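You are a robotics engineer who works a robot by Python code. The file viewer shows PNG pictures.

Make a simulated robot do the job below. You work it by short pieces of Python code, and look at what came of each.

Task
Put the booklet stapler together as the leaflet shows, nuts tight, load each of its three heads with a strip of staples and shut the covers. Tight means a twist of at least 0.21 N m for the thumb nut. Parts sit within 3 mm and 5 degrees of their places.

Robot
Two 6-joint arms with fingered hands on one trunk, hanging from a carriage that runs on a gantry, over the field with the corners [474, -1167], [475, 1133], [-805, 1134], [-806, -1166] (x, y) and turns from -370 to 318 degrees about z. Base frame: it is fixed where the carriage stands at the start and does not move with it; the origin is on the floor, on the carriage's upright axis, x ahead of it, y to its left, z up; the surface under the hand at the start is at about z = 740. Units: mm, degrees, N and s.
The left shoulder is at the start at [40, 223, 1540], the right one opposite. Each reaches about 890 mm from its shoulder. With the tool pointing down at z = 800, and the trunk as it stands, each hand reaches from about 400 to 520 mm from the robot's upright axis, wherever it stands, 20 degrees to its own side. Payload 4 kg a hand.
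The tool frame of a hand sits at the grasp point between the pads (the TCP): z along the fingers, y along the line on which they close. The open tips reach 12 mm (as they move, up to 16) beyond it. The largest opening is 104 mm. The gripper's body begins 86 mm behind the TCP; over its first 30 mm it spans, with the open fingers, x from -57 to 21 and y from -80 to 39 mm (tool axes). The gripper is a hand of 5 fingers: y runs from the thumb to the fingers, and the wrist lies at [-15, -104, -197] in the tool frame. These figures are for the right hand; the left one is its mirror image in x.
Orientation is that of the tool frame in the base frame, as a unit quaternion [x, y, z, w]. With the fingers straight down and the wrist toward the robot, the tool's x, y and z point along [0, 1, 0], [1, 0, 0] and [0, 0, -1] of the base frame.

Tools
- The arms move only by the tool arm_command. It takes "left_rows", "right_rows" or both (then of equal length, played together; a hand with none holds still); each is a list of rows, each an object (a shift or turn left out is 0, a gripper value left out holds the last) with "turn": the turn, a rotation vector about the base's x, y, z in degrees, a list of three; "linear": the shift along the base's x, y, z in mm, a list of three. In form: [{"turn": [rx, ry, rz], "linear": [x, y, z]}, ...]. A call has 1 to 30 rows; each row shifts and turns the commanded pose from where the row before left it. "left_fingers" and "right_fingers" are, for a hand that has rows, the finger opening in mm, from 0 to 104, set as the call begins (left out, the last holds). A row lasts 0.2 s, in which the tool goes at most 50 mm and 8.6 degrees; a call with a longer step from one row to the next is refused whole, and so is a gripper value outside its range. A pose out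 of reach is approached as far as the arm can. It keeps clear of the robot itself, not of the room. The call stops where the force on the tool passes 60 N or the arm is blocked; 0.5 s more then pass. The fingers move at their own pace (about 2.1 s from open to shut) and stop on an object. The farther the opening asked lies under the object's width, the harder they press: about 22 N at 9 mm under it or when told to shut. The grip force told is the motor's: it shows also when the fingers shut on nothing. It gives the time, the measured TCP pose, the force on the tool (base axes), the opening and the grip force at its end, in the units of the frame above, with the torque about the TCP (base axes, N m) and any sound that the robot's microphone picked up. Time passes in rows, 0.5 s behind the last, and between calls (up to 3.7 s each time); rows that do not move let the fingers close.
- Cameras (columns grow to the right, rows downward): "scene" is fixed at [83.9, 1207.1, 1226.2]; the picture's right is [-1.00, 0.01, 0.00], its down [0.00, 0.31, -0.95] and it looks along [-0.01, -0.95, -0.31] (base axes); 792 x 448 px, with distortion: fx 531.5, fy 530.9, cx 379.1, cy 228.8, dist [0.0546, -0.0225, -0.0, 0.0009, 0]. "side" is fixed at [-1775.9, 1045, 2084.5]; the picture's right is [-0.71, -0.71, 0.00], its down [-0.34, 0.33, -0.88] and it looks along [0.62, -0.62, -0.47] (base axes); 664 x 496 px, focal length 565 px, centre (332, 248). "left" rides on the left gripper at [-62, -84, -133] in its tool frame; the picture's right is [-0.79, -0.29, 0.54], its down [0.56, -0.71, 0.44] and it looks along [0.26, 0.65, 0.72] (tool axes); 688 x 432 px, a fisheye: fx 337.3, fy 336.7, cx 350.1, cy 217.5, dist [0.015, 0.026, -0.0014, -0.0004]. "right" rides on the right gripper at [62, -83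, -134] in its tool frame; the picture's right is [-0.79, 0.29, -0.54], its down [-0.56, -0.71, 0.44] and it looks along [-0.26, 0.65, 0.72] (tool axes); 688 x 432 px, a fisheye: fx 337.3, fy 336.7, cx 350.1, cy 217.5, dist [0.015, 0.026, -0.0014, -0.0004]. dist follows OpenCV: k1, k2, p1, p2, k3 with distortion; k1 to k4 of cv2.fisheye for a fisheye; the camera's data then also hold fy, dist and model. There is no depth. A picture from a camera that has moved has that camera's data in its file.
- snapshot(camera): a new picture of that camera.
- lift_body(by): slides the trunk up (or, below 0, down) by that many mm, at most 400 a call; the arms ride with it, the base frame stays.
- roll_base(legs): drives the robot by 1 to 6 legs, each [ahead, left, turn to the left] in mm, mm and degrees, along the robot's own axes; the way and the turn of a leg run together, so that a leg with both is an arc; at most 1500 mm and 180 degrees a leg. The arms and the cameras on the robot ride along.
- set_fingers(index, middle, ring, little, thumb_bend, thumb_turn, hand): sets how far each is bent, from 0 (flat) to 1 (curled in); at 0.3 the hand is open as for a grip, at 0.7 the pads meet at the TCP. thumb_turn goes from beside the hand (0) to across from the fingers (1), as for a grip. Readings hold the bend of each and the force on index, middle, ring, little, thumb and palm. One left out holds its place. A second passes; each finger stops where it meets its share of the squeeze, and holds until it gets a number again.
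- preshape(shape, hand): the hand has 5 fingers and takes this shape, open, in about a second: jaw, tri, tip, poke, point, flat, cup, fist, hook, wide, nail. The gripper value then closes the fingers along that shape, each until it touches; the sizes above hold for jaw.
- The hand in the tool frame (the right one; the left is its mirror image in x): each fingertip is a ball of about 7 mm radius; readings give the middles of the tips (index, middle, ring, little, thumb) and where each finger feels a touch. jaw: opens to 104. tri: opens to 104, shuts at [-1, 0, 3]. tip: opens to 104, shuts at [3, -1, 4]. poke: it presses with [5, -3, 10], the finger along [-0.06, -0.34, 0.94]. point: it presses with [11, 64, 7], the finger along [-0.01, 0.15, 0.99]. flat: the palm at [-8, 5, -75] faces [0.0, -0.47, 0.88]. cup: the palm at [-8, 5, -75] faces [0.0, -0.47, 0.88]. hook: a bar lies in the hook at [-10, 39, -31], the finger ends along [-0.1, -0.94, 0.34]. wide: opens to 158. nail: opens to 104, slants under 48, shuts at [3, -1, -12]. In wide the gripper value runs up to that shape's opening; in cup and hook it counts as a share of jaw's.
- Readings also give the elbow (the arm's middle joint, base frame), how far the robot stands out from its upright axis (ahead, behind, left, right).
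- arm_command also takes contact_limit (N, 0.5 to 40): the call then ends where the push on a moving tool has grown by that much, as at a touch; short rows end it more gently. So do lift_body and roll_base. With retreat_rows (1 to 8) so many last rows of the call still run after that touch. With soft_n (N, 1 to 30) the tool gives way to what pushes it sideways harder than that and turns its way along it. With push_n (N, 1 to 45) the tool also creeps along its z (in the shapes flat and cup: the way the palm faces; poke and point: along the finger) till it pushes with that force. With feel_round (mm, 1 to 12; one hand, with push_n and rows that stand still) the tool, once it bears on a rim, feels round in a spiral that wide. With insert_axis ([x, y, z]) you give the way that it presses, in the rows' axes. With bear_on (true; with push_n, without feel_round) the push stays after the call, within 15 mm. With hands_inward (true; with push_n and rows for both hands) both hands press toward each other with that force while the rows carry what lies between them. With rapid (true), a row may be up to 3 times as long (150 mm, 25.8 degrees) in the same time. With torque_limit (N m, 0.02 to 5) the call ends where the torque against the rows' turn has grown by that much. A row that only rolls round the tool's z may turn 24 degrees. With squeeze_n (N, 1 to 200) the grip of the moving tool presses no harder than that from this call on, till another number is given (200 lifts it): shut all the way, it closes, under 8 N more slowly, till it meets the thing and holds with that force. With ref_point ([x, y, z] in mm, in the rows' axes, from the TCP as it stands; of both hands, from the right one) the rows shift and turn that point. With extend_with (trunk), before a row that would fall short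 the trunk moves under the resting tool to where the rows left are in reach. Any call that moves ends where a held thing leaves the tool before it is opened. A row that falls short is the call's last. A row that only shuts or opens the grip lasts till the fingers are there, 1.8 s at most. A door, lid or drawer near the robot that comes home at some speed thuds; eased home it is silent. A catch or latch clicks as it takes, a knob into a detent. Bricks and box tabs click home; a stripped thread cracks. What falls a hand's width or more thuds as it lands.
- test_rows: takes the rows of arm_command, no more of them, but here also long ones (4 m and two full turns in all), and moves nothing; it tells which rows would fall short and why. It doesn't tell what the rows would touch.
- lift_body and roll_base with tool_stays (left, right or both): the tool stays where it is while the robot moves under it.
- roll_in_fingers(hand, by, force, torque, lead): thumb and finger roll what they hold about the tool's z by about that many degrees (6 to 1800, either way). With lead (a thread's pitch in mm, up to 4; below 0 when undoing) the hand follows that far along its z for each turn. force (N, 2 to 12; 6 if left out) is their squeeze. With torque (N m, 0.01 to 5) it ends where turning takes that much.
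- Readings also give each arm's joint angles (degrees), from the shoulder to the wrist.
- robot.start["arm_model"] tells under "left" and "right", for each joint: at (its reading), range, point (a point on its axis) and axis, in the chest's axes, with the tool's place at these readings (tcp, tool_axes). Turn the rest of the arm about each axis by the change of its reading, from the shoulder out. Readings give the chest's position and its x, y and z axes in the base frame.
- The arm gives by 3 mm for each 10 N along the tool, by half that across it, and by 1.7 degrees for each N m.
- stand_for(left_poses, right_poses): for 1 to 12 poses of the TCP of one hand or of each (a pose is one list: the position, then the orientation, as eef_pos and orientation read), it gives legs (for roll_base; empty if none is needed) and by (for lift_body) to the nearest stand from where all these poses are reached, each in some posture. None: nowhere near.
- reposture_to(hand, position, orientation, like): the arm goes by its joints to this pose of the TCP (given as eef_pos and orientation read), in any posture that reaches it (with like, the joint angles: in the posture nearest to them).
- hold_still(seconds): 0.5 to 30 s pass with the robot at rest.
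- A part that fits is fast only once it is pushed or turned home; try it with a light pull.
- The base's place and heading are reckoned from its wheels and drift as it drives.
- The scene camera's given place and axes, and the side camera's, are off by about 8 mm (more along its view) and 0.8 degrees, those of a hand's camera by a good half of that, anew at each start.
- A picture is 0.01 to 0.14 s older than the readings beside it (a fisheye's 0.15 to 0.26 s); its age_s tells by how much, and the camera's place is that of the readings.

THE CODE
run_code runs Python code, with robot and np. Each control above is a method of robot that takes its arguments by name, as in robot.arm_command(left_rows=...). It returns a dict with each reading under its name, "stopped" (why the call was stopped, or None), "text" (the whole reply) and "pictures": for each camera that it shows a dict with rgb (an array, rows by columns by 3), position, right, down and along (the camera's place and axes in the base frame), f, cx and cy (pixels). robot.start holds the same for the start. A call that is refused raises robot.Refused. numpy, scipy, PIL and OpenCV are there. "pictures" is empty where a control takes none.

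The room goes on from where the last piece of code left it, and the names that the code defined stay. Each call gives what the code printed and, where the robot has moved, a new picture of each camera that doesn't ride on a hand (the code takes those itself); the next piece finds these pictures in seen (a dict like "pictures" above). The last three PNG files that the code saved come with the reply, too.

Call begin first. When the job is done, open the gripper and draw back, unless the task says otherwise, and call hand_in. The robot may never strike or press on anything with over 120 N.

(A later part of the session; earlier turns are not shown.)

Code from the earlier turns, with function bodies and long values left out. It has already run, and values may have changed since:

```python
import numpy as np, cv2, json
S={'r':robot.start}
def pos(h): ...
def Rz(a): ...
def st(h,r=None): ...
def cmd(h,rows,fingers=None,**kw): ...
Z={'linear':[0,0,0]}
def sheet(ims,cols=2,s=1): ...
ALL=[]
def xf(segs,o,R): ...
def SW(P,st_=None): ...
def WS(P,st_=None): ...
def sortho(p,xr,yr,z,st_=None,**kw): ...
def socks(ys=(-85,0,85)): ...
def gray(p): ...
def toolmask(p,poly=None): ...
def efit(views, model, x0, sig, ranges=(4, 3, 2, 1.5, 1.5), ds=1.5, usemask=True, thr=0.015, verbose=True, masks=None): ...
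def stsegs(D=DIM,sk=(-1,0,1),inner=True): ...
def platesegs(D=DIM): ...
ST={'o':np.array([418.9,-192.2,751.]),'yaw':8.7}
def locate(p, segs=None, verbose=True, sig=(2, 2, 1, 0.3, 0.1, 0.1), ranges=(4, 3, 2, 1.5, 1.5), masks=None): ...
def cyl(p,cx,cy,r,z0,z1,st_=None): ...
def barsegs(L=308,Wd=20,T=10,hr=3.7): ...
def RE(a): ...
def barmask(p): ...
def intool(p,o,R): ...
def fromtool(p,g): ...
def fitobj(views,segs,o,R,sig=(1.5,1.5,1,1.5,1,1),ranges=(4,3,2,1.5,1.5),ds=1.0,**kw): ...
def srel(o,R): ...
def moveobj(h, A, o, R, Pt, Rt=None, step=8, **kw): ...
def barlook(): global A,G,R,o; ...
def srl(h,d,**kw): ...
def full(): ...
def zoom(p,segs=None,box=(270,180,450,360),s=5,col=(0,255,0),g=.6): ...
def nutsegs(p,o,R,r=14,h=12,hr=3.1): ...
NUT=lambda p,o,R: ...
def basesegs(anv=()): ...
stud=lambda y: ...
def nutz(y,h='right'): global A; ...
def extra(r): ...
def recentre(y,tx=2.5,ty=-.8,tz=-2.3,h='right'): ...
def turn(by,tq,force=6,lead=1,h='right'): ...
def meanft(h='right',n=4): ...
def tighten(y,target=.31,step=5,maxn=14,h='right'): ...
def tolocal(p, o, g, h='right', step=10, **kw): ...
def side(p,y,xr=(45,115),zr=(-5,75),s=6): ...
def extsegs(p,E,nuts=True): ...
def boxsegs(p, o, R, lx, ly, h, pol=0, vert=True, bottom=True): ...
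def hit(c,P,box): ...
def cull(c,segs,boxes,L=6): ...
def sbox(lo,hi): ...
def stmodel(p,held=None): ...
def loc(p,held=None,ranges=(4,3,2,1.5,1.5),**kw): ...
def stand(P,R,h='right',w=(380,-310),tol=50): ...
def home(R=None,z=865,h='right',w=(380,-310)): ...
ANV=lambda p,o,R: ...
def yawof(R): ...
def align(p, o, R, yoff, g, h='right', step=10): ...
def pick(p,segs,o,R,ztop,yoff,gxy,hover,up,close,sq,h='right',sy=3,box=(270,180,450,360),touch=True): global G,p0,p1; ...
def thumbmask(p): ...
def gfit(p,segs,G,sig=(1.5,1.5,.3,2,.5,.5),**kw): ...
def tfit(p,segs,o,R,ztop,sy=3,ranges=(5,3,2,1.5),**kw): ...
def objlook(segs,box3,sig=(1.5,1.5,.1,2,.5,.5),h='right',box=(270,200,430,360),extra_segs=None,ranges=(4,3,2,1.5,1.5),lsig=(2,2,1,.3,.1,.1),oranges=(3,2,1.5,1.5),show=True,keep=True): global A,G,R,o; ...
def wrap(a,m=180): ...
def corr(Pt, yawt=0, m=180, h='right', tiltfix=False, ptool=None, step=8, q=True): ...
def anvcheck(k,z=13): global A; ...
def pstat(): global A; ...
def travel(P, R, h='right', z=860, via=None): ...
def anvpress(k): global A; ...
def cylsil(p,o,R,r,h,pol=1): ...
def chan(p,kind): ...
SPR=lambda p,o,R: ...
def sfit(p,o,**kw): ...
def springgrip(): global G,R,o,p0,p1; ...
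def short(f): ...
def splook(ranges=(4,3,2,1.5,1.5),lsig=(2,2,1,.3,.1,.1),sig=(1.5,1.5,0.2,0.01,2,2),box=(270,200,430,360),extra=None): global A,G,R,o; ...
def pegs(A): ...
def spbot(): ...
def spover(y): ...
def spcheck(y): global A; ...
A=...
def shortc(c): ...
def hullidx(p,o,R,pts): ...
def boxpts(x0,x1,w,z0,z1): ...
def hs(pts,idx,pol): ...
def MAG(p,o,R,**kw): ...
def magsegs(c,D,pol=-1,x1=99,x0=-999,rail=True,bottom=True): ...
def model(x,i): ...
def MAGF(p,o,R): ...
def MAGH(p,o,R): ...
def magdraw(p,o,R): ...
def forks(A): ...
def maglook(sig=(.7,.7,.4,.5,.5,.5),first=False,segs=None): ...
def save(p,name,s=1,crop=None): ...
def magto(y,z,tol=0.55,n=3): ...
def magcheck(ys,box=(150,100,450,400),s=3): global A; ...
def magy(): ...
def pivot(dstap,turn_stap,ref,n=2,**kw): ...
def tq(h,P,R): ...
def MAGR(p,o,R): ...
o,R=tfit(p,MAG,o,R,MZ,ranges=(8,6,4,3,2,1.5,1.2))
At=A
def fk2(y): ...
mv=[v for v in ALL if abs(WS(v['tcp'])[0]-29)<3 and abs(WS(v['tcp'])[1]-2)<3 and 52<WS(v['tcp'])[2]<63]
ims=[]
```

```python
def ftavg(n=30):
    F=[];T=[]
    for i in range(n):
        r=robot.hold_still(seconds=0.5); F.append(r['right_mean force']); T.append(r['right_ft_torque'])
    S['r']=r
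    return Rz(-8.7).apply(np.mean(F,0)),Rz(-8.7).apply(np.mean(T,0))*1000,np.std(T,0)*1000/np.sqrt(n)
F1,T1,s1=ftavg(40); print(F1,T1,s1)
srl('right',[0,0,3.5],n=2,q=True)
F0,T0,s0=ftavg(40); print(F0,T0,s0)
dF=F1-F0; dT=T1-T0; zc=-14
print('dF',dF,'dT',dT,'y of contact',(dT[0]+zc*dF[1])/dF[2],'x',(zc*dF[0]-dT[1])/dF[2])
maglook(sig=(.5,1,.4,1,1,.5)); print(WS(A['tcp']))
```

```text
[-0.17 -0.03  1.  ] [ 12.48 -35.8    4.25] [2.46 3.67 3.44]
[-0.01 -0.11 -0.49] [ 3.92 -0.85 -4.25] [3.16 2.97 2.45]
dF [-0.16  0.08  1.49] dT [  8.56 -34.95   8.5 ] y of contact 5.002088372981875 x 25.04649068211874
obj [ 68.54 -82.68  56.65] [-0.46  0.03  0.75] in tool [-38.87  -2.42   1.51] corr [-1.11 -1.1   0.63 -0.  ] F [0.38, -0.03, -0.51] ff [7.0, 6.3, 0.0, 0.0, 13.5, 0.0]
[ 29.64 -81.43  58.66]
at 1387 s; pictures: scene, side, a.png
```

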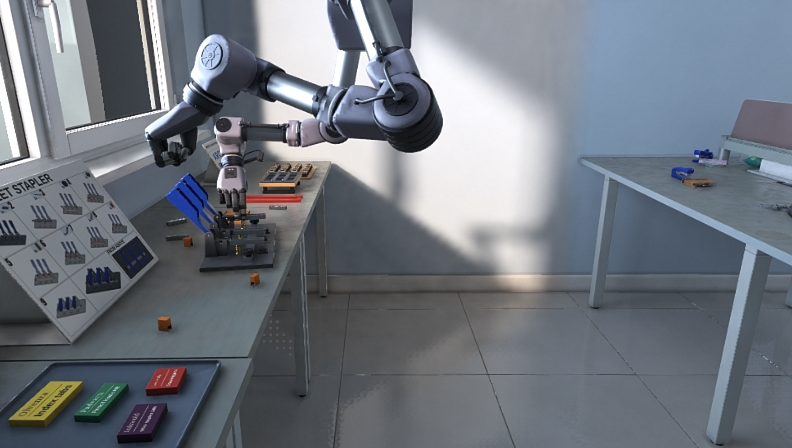

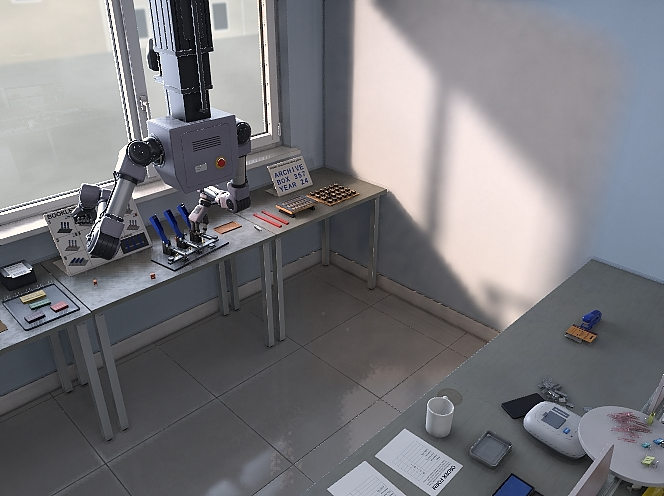

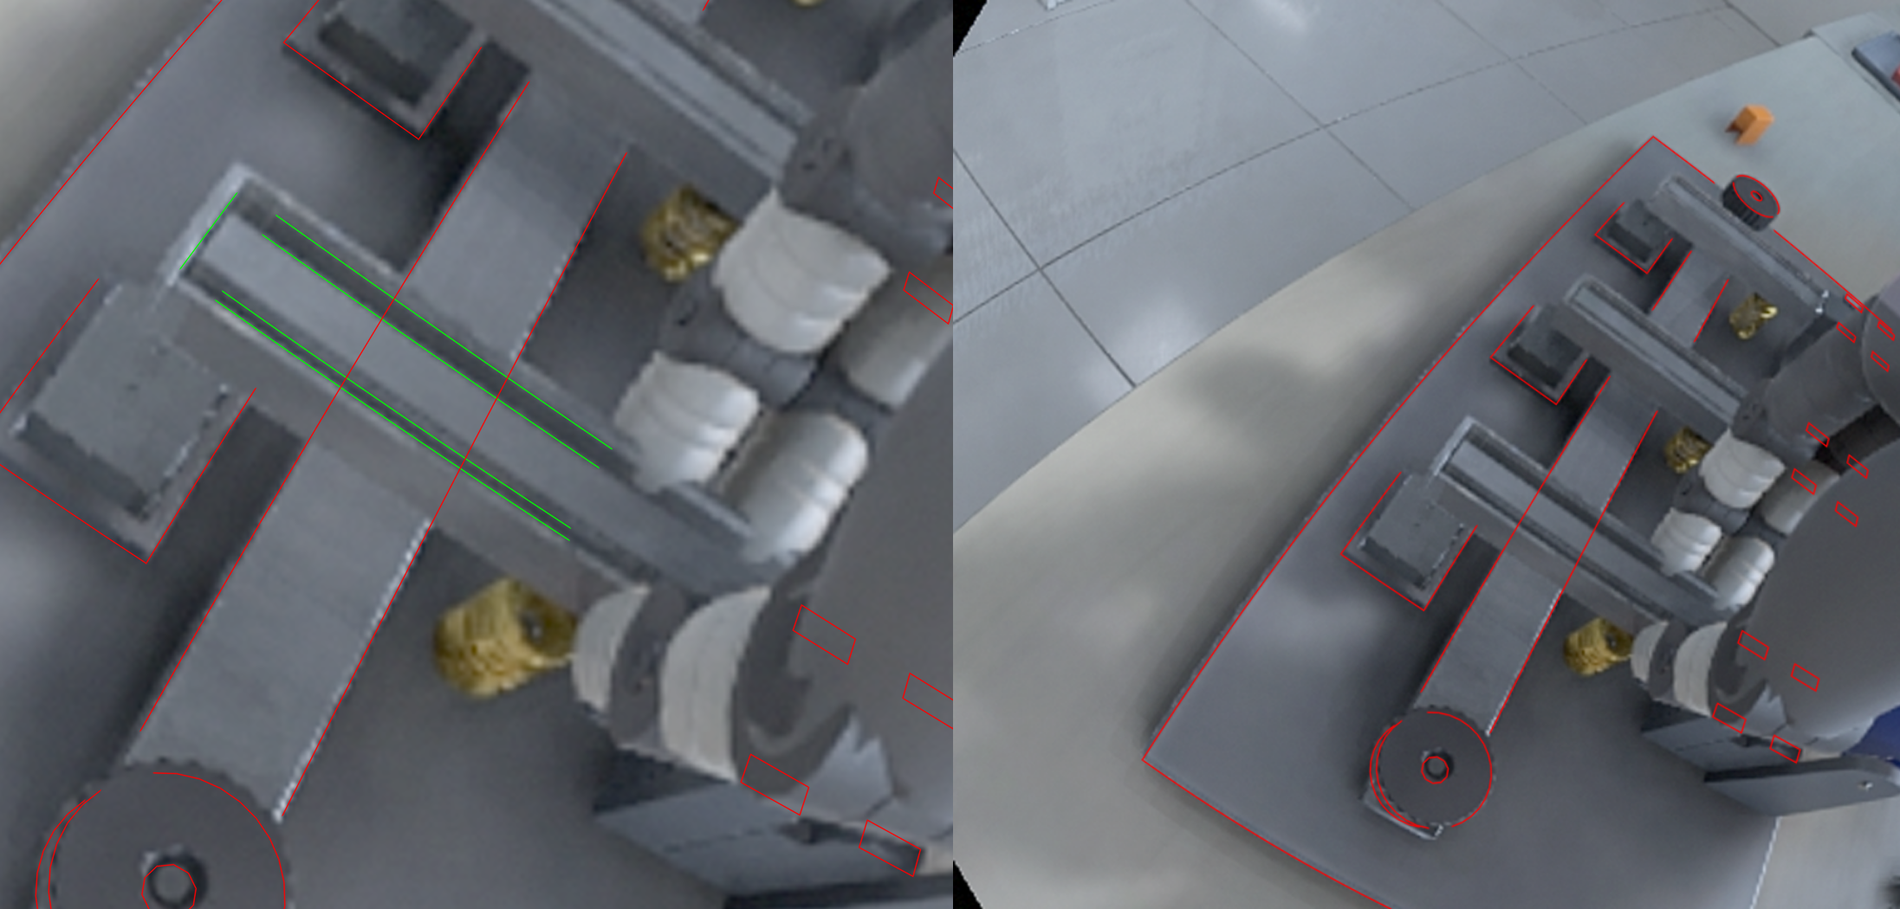

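```python
def tcpto(x,y,z,tol=.45,n=3,lk=None):
    for i in range(n):
        t=WS(A['tcp']); d=np.array([x-t[0],y-t[1],z-t[2] if i==0 else 0])
        if i and np.hypot(d[0],d[1])<tol: break
        srl('right',d,q=True,z=2); (lk or (lambda:maglook(sig=(.5,1,.4,1,1,.5))))(); print('  tcp',WS(A['tcp']))
tcpto(29.2,-84.3,60)
srl('right',[0,0,-22],n=16,contact_limit=2.2)
maglook(sig=(.5,1,.4,1,1,.5)); print(WS(A['tcp']))
```

```text
obj [ 67.88 -85.59  57.96] [-0.83 -0.4   0.74] in tool [-38.78  -2.27   1.59] corr [-1.11 -0.09  0.04  0.01] F [-0.08, 0.04, -0.5] ff [6.5, 6.7, 0.0, 0.0, 13.1, 0.0]
  tcp [ 29.07 -84.48  60.06]
  >> stopped in row 6 (right hand): the force on the tool changed by as much as was asked; the commanded pose now lies on the row's line, as far along as the tool got
right pos [ 461.4 -272.9  806.3] rpy [  0.62   0.52 100.33] F [0.0, 0.2, 0.7] T [-0.04, -0.04, 0.03] gap 12.1 gf 14.1 ff [6.3, 7.2, 0.0, 0.1, 13.7, 0.1] stop stopped in row 6 (right hand): the force on the tool changed by as much as was asked; the commanded pose now lies on the row's line, as far along as the tool got
obj [ 68.14 -85.39  53.31] [-0.85 -2.25  0.11] in tool [-38.37  -1.34   1.73] corr [ 0.28 -0.97 -0.11 -0.14] F [0.18, 0.09, 0.75] ff [6.4, 7.2, 0.0, 0.1, 13.6, 0.1]
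[ 29.77 -85.21  55.51]
at 1391 s; pictures: scene, side, a.png
```

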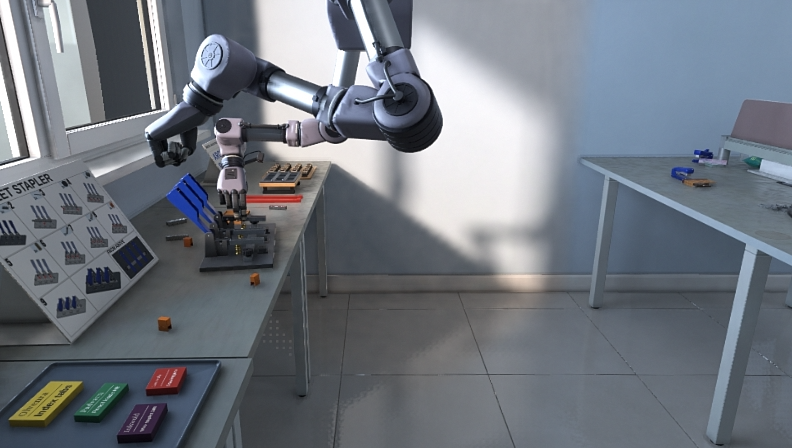

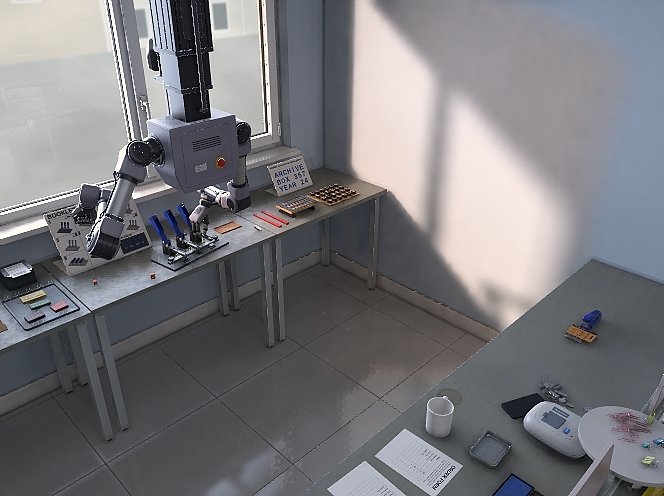

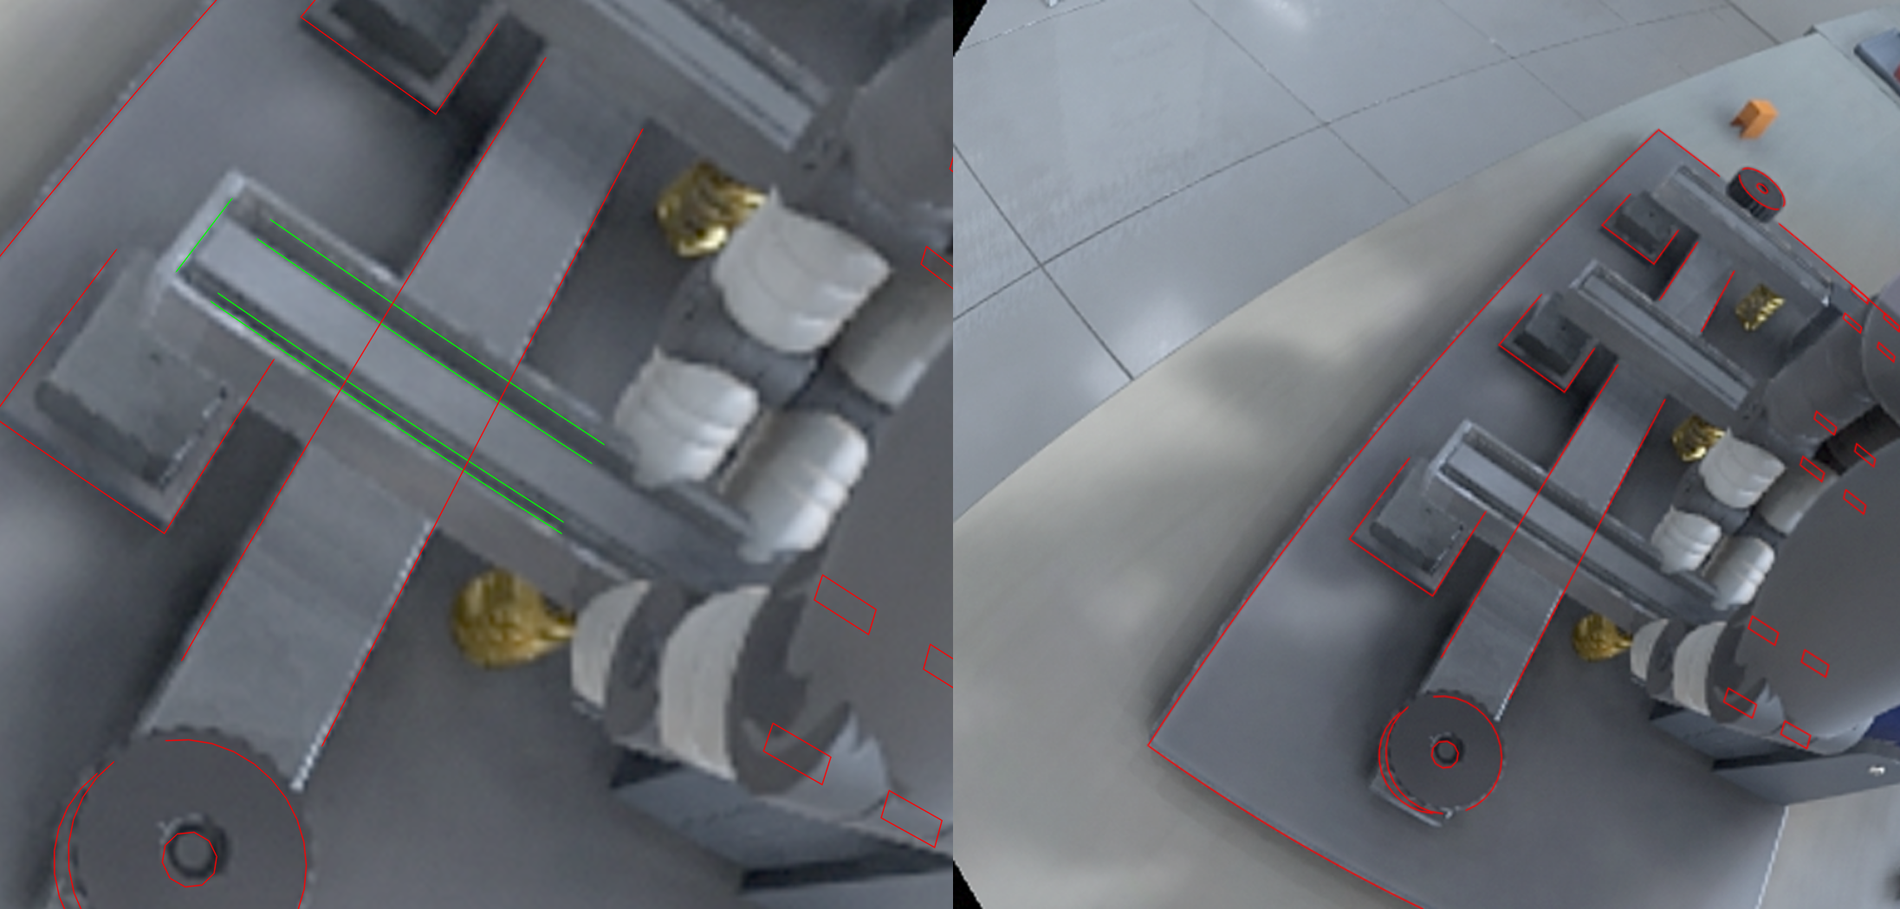

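```python
d=Rz(8.7).apply([-0.5,1.3,0])
cmd('right',[{'linear':list(d/5)}]*5+[Z]*6,push_n=1.5)
st('right')
maglook(sig=(.5,1,.4,1,1,.5)); print(WS(A['tcp']))
```

```text
right pos [ 460.9 -271.6  805.3] rpy [  0.62   0.52 100.33] F [1.0, -1.2, 0.0] T [-0.01, -0.02, 0.02] gap 12.1 gf 14.5 ff [6.2, 7.3, 0.0, 0.0, 14.1, 0.1] stop None
obj [ 68.17 -84.17  52.88] [-0.88 -3.33  0.11] in tool [-38.41  -0.8    1.76] corr [-0.22 -0.39 -0.81 -0.07] F [-0.13, -1.02, 1.08] ff [6.4, 7.4, 0.0, 0.1, 14.2, 0.1]
[ 29.79 -84.48  55.11]
at 1394 s; pictures: scene, side, a.png
```

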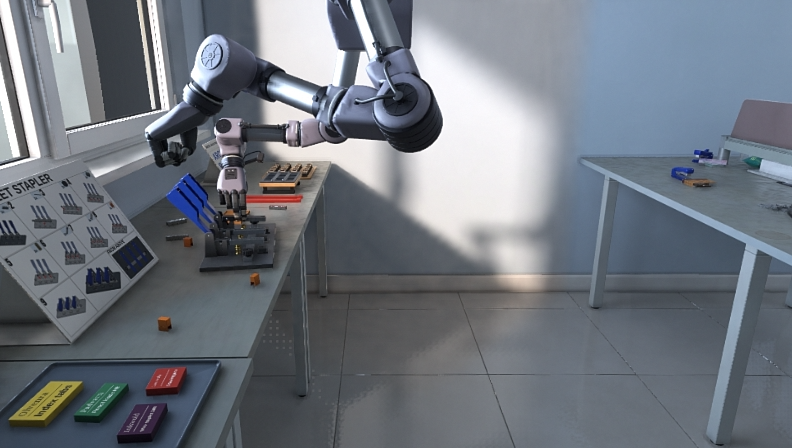

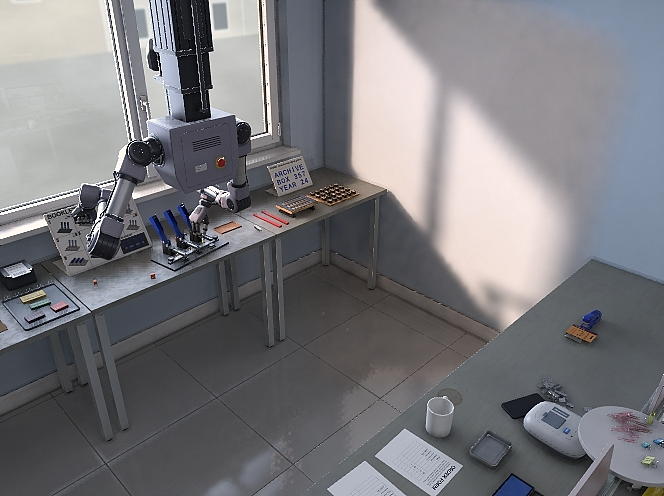

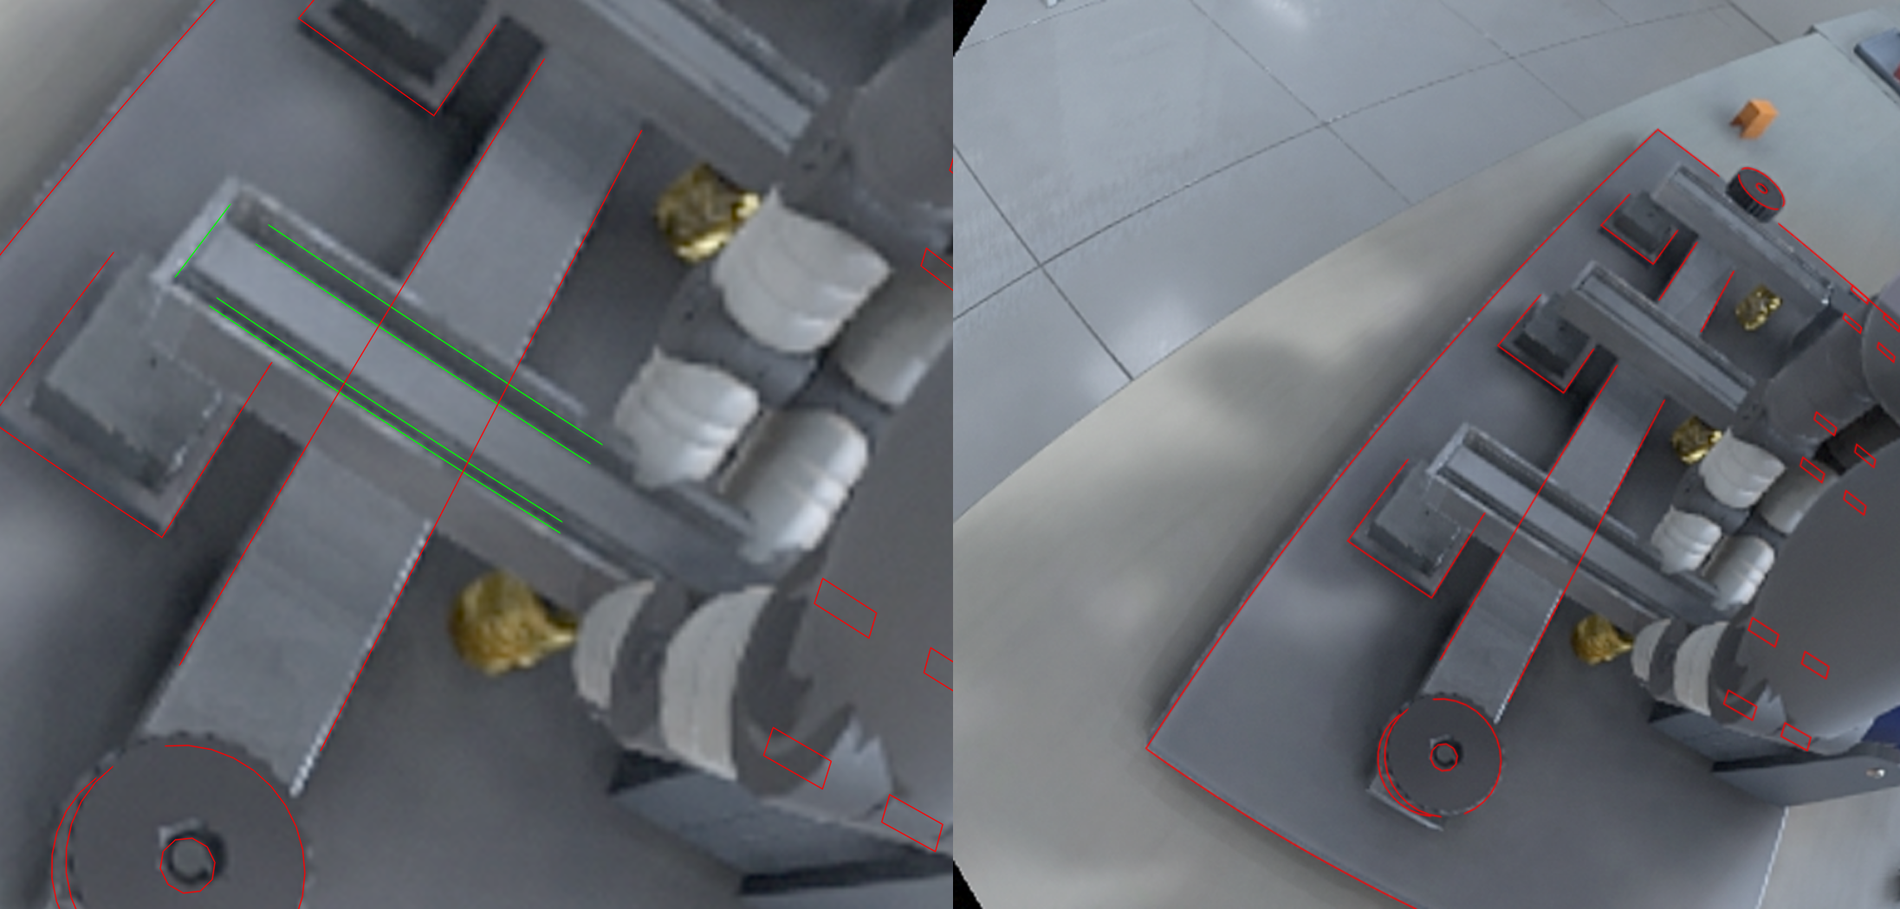

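```python
srl('right',[0,0.2,2.5],n=2,q=True)
maglook(sig=(.5,1,.4,1,1,.5)); print(WS(A['tcp']))
dy=np.clip(-84.25-WS(A['tcp'])[1],-1,1)
srl('right',[0,dy,0],n=1,q=True,z=1) if abs(dy)>.4 else None
srl('right',[0,0,-20],n=15,contact_limit=2.2)
maglook(sig=(.5,1,.4,1,1,.5)); print(WS(A['tcp']))
```

```text
obj [ 67.68 -84.4   54.19] [-0.86 -1.78  0.86] in tool [-38.74  -1.35   1.69] corr [-0.55 -1.44 -0.07 -0.12] F [0.08, -0.12, -0.76] ff [6.3, 7.2, 0.1, 0.1, 13.6, 0.0]
[ 28.94 -84.21  56.47]
  >> stopped in row 5 (right hand): the force on the tool changed by as much as was asked; the commanded pose now lies on the row's line, as far along as the tool got
right pos [ 459.2 -272.8  805.2] rpy [  0.74   0.51 100.33] F [0.1, 0.7, 0.7] T [-0.03, -0.06, 0.03] gap 12.5 gf 14.0 ff [6.6, 7.4, 0.1, 0.0, 14.0, 0.1] stop stopped in row 5 (right hand): the force on the tool changed by as much as was asked; the commanded pose now lies on the row's line, as far along as the tool got
obj [ 67.96 -85.98  51.17] [-1.45 -1.67  1.18] in tool [-38.72  -3.01   1.89] corr [-1.31 -1.78  0.69 -0.34] F [-0.17, -0.3, 0.82] ff [6.6, 7.4, 0.0, 0.0, 14.0, 0.2]
[ 29.18 -84.3   53.52]
at 1397 s; pictures: scene, side, a.png
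```

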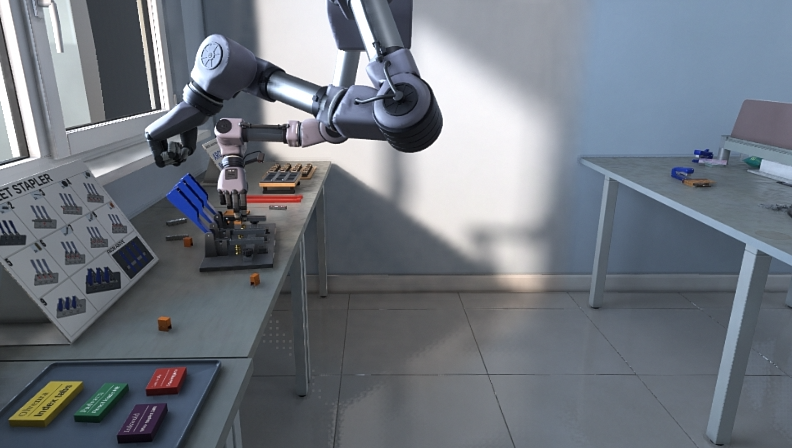

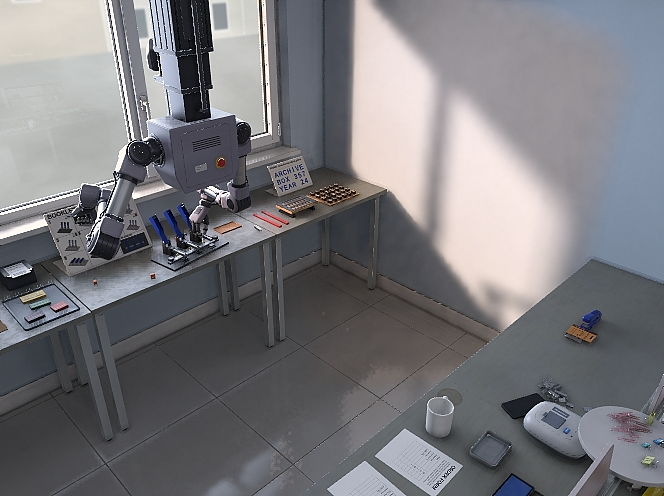

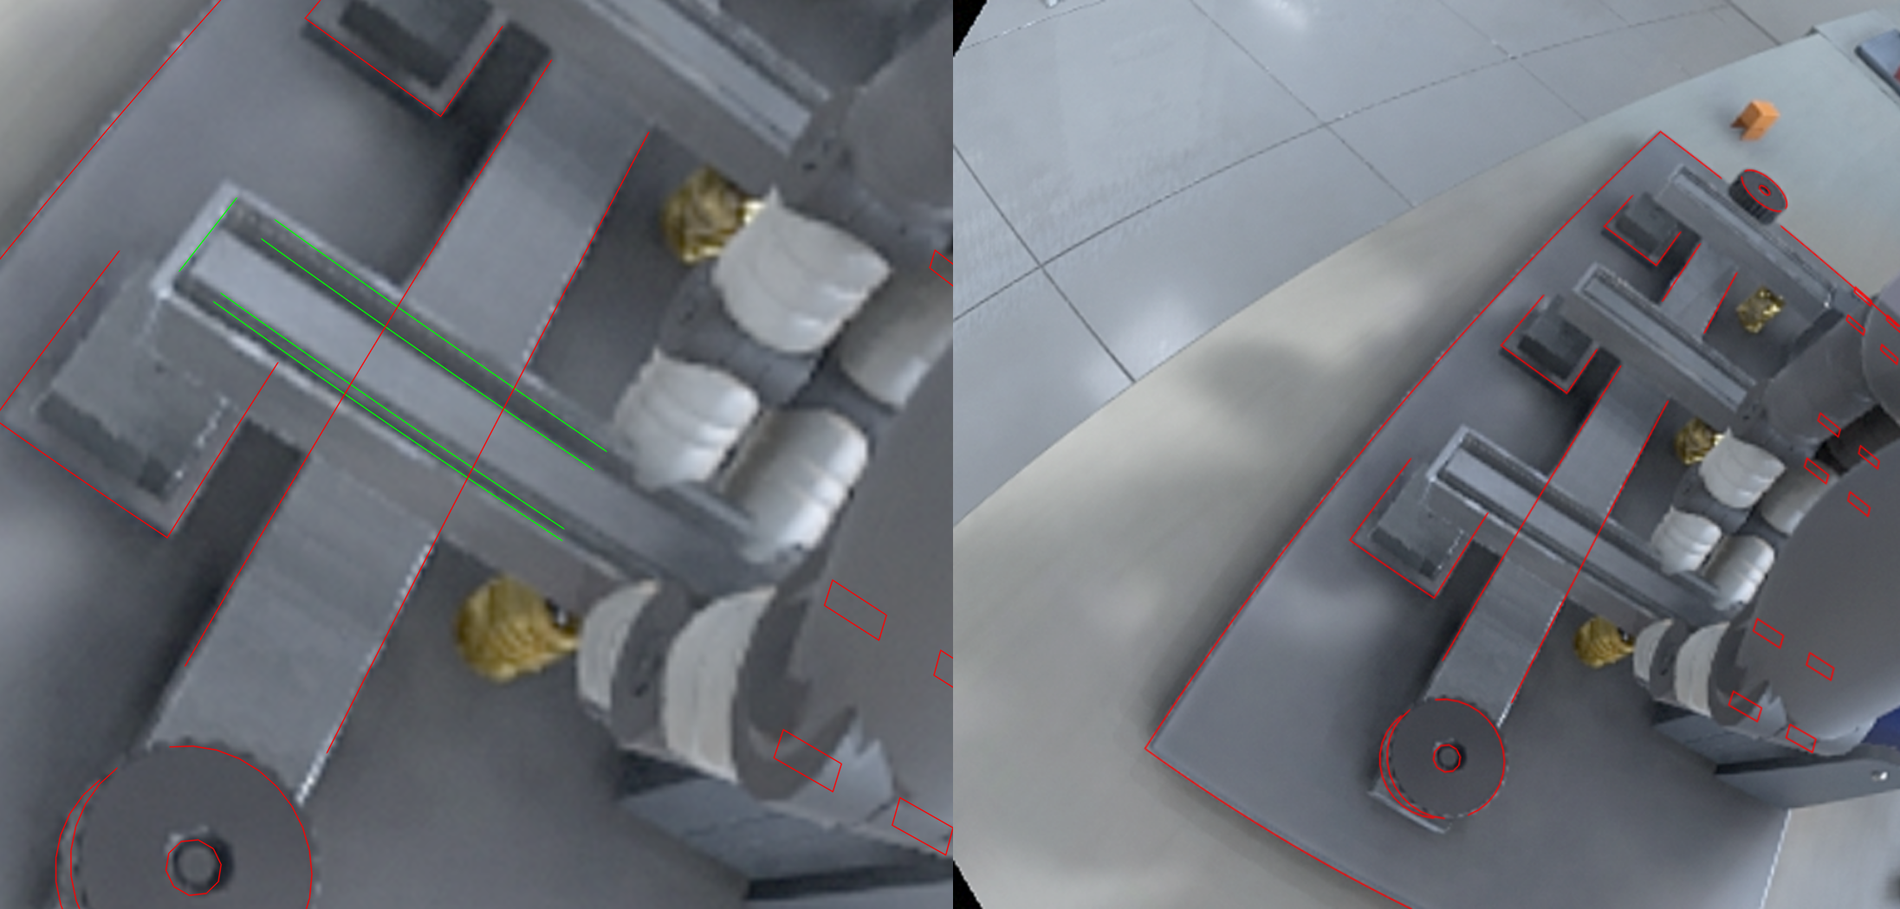

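```python
def where(F1,T1,zc=-14):
    dF=F1-F0; dT=T1-T0
    print('dF',dF,'dT',dT,'contact y',(dT[0]+zc*dF[1])/dF[2],'x',(zc*dF[0]-dT[1])/dF[2])
F1,T1,s1=ftavg(40); where(F1,T1)
srl('right',[0,0,5],n=2,q=True)
maglook(sig=(.5,1,.4,1,1,.5)); print(WS(A['tcp']),magy(),A['tips'])
```

```text
dF [0.06 0.21 1.2 ] dT [-16.98 -33.31  -4.5 ] contact y -16.594681699408934 x 27.025269547589446
obj [ 68.61 -84.79  56.59] [-0.6  -1.47  1.44] in tool [-38.77  -1.74   1.71] corr [-0.84 -0.43  1.37 -0.18] F [0.2, -0.2, -0.47] ff [6.8, 6.1, 0.0, 0.0, 13.0, 0.0]
[ 29.83 -84.34  58.83] [ 0.   -0.03  3.23] [[7.4, 11.8, 4.3], [-9.9, 11.8, 4.2], [-26.8, -4.0, -65.1], [-43.1, -7.7, -69.9], [-0.1, -14.2, 2.9]]
at 1419 s; pictures: scene, side, a.png
```

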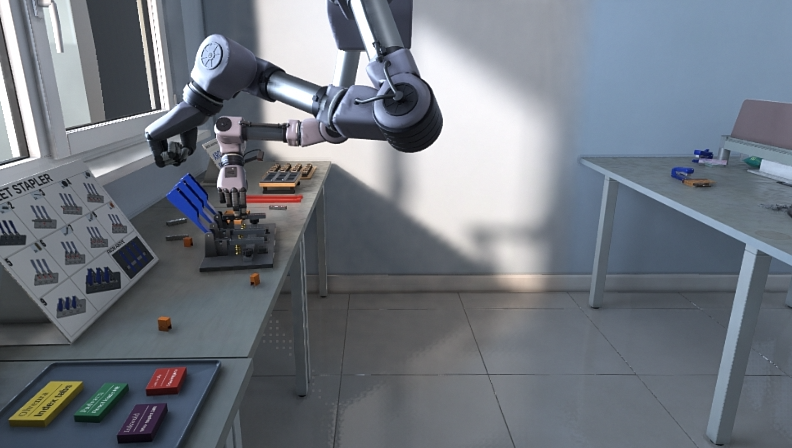

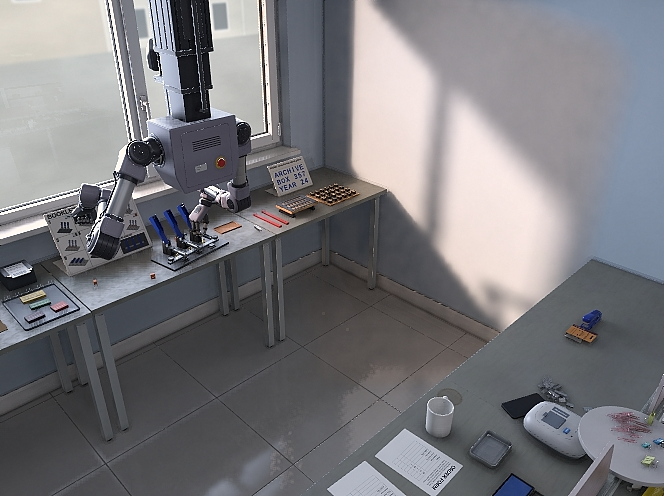

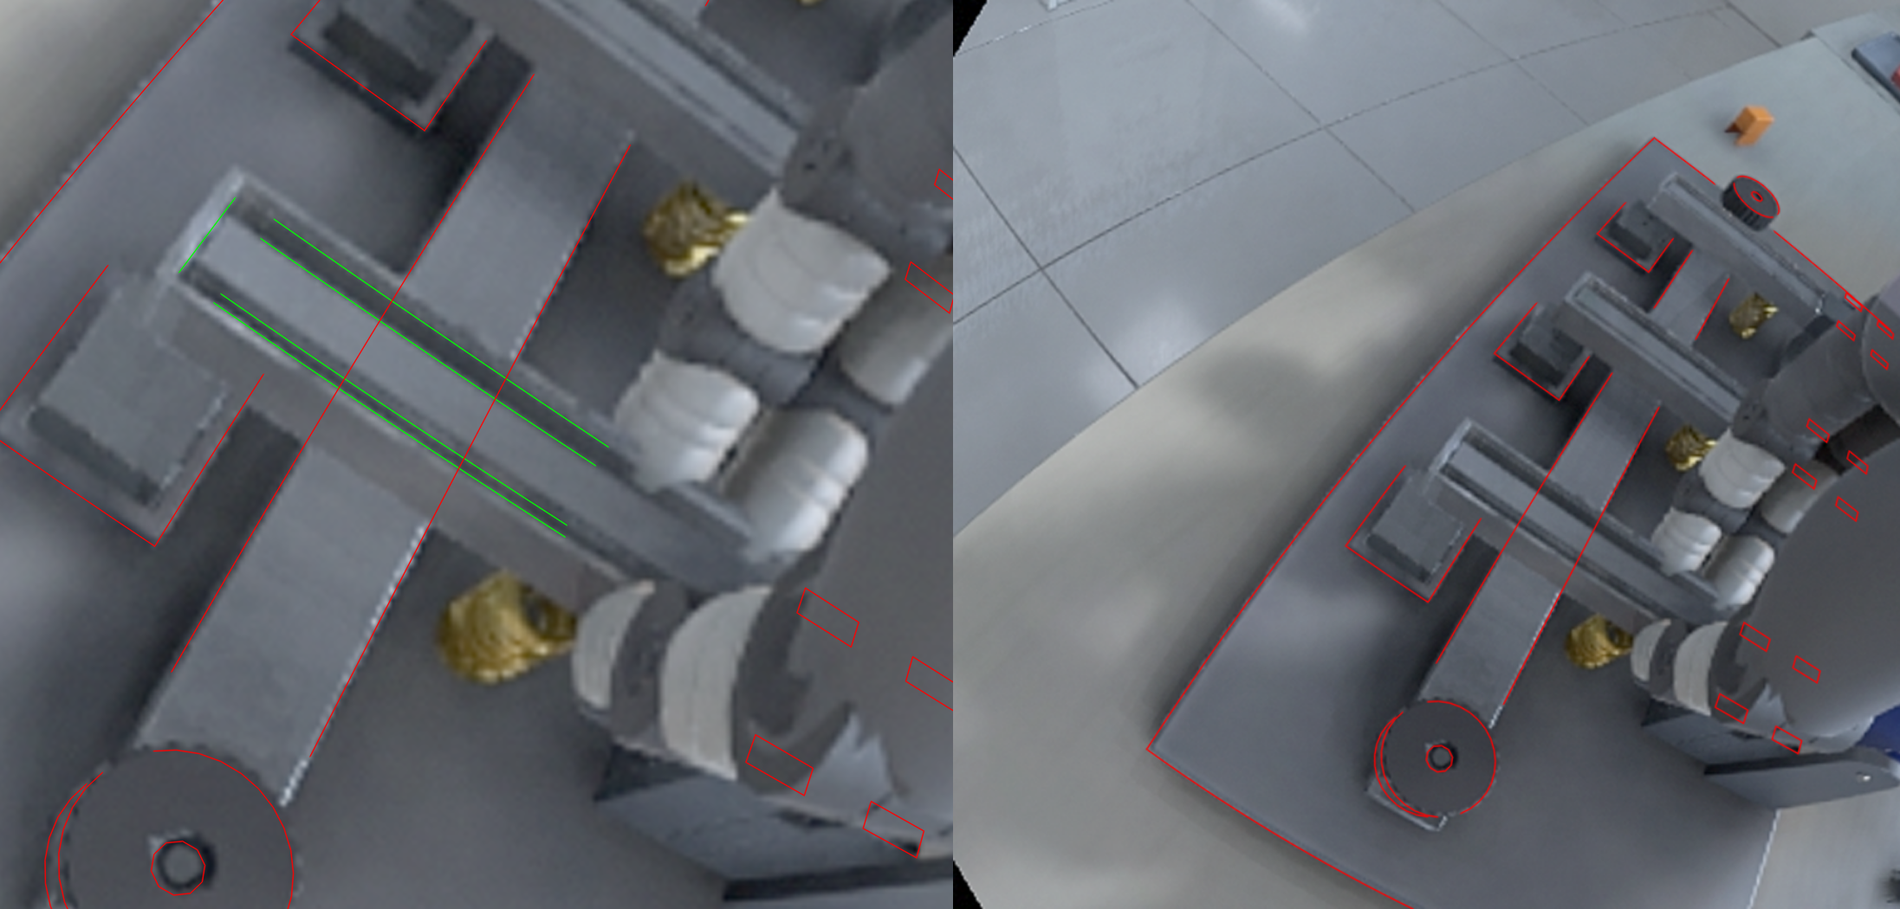

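```python
pivot([-0.5,0.3,0],[0,0,0.7],o)
srl('right',[0,0,-20],n=15,contact_limit=2.0)
if pos('right')[2]>800:
    d=Rz(8.7).apply([0,2.2,0])
    cmd('right',[{'linear':list(d/11)}]*11+[Z]*4,push_n=1.5)
    st('right')
maglook(sig=(.5,1,.4,1,1,.5)); print(WS(A['tcp']))
```

```text
>> stopped in row 6 (right hand): the force on the tool changed by as much as was asked; the commanded pose now lies on the row's line, as far along as the tool got
right pos [ 458.6 -272.   806. ] rpy [  0.74   0.51 100.91] F [-0.2, 0.3, 0.4] T [0.01, -0.04, -0.01] gap 11.8 gf 14.6 ff [6.7, 6.7, 0.1, 0.1, 13.5, 0.0] stop stopped in row 6 (right hand): the force on the tool changed by as much as was asked; the commanded pose now lies on the row's line, as far along as the tool got
right pos [ 458.7 -271.3  802.4] rpy [  0.86   0.61 100.91] F [0.1, -1.6, -0.1] T [0.0, -0.05, -0.02] gap 11.7 gf 13.9 ff [6.6, 5.7, 0.1, 0.0, 13.2, 0.0] stop None
obj [ 67.82 -82.58  48.57] [-0.89 -2.76  0.58] in tool [-38.53  -1.54   1.88] corr [-1.64 -2.28  0.37 -0.01] F [0.09, -0.85, 0.03] ff [6.4, 5.6, 0.0, 0.0, 13.1, 0.0]
[ 29.29 -82.5   51.03]
at 1425 s; pictures: scene, side, a.png
```

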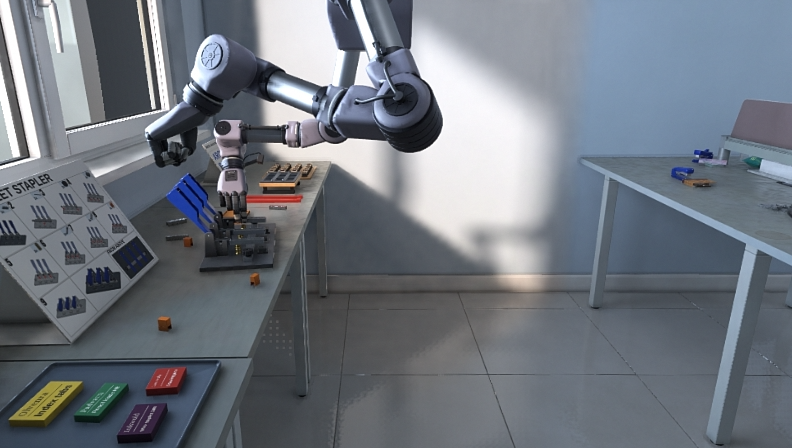

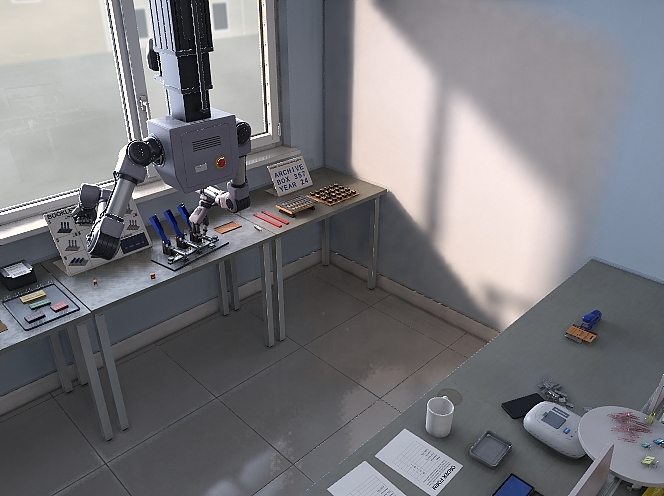

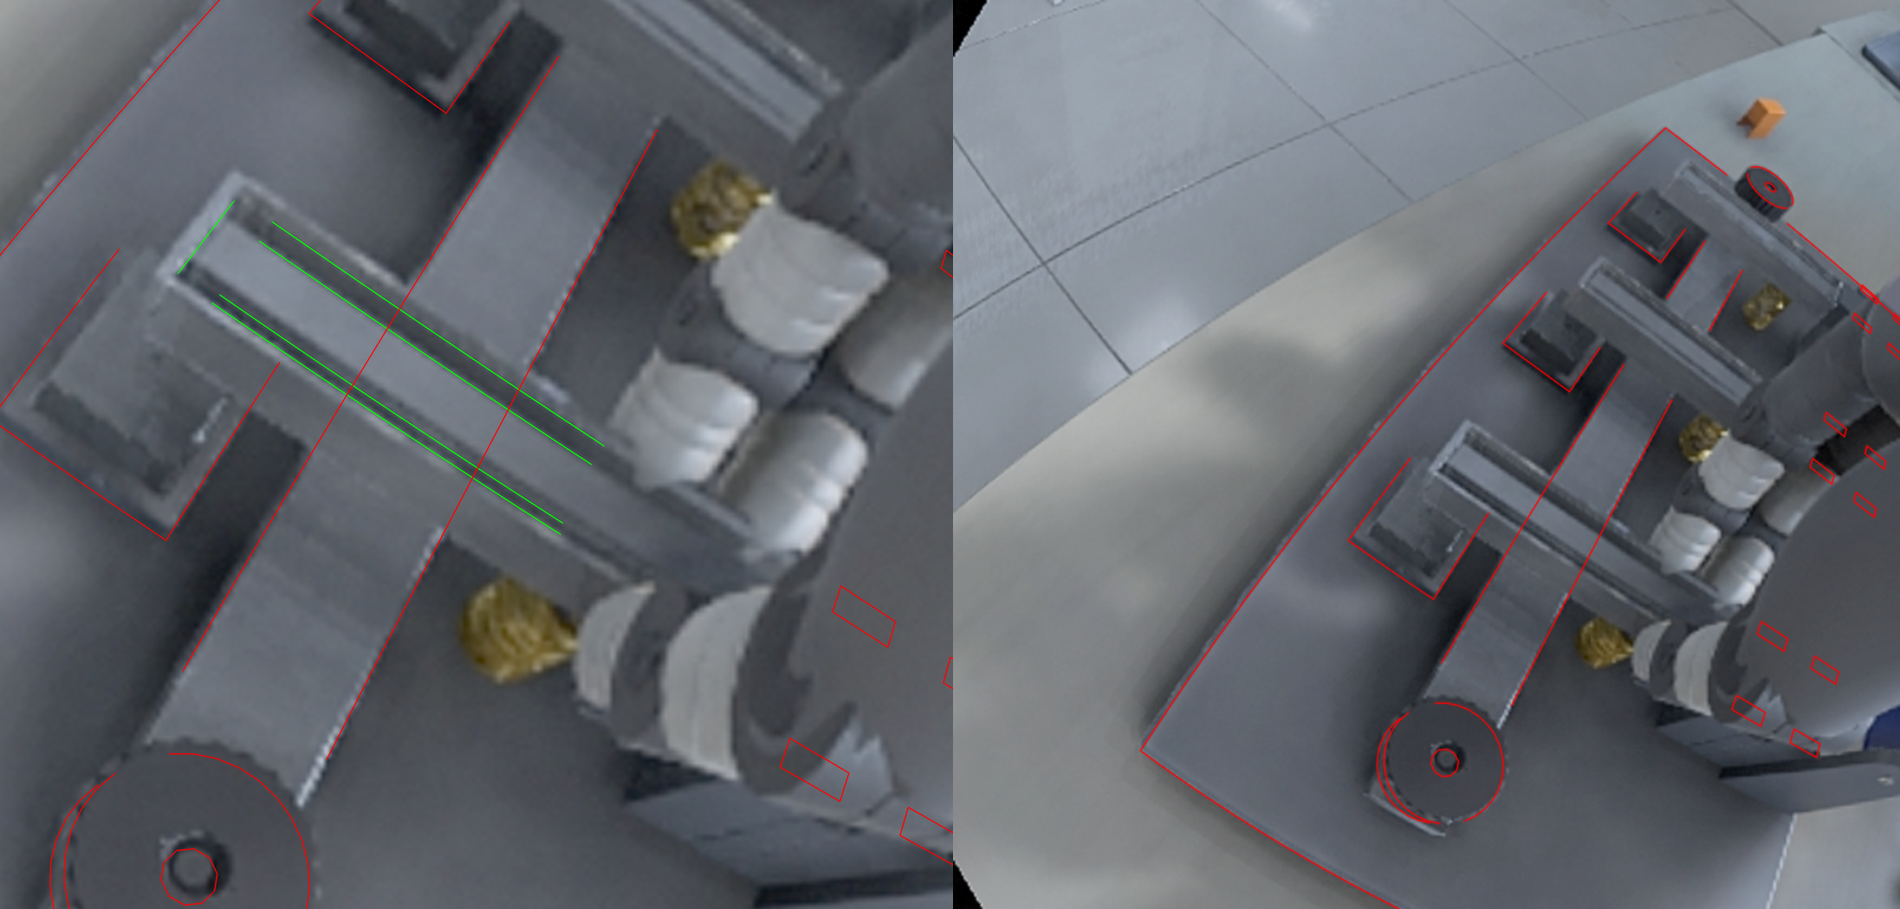

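```python
srl('right',[0,-0.5,-14],n=11,contact_limit=3)
maglook(sig=(.5,1,.4,1,1,.5)); print(WS(A['tcp']))
```

```text
>> heard: snap
  >> stopped in row 9 (right hand): the force on the tool changed by as much as was asked; the commanded pose now lies on the row's line, as far along as the tool got
right pos [ 460.1 -271.1  792.9] rpy [  0.86   0.61 100.91] F [0.2, -2.4, -0.5] T [0.03, -0.01, -0.05] gap 10.9 gf 13.8 ff [6.6, 5.4, 0.1, 0.1, 14.6, 0.0] stop stopped in row 9 (right hand): the force on the tool changed by as much as was asked; the commanded pose now lies on the row's line, as far along as the tool got
obj [ 68.45 -84.13  38.66] [-0.91 -0.88  1.8 ] in tool [-38.74  -2.89   1.83] corr [-0.65 -1.44  0.86 -0.25] F [0.38, -2.46, -0.73] ff [6.6, 5.2, 0.0, 0.0, 14.6, 0.0]
[ 29.65 -82.89  41.05]
at 1428 s; pictures: scene, side, a.png
```

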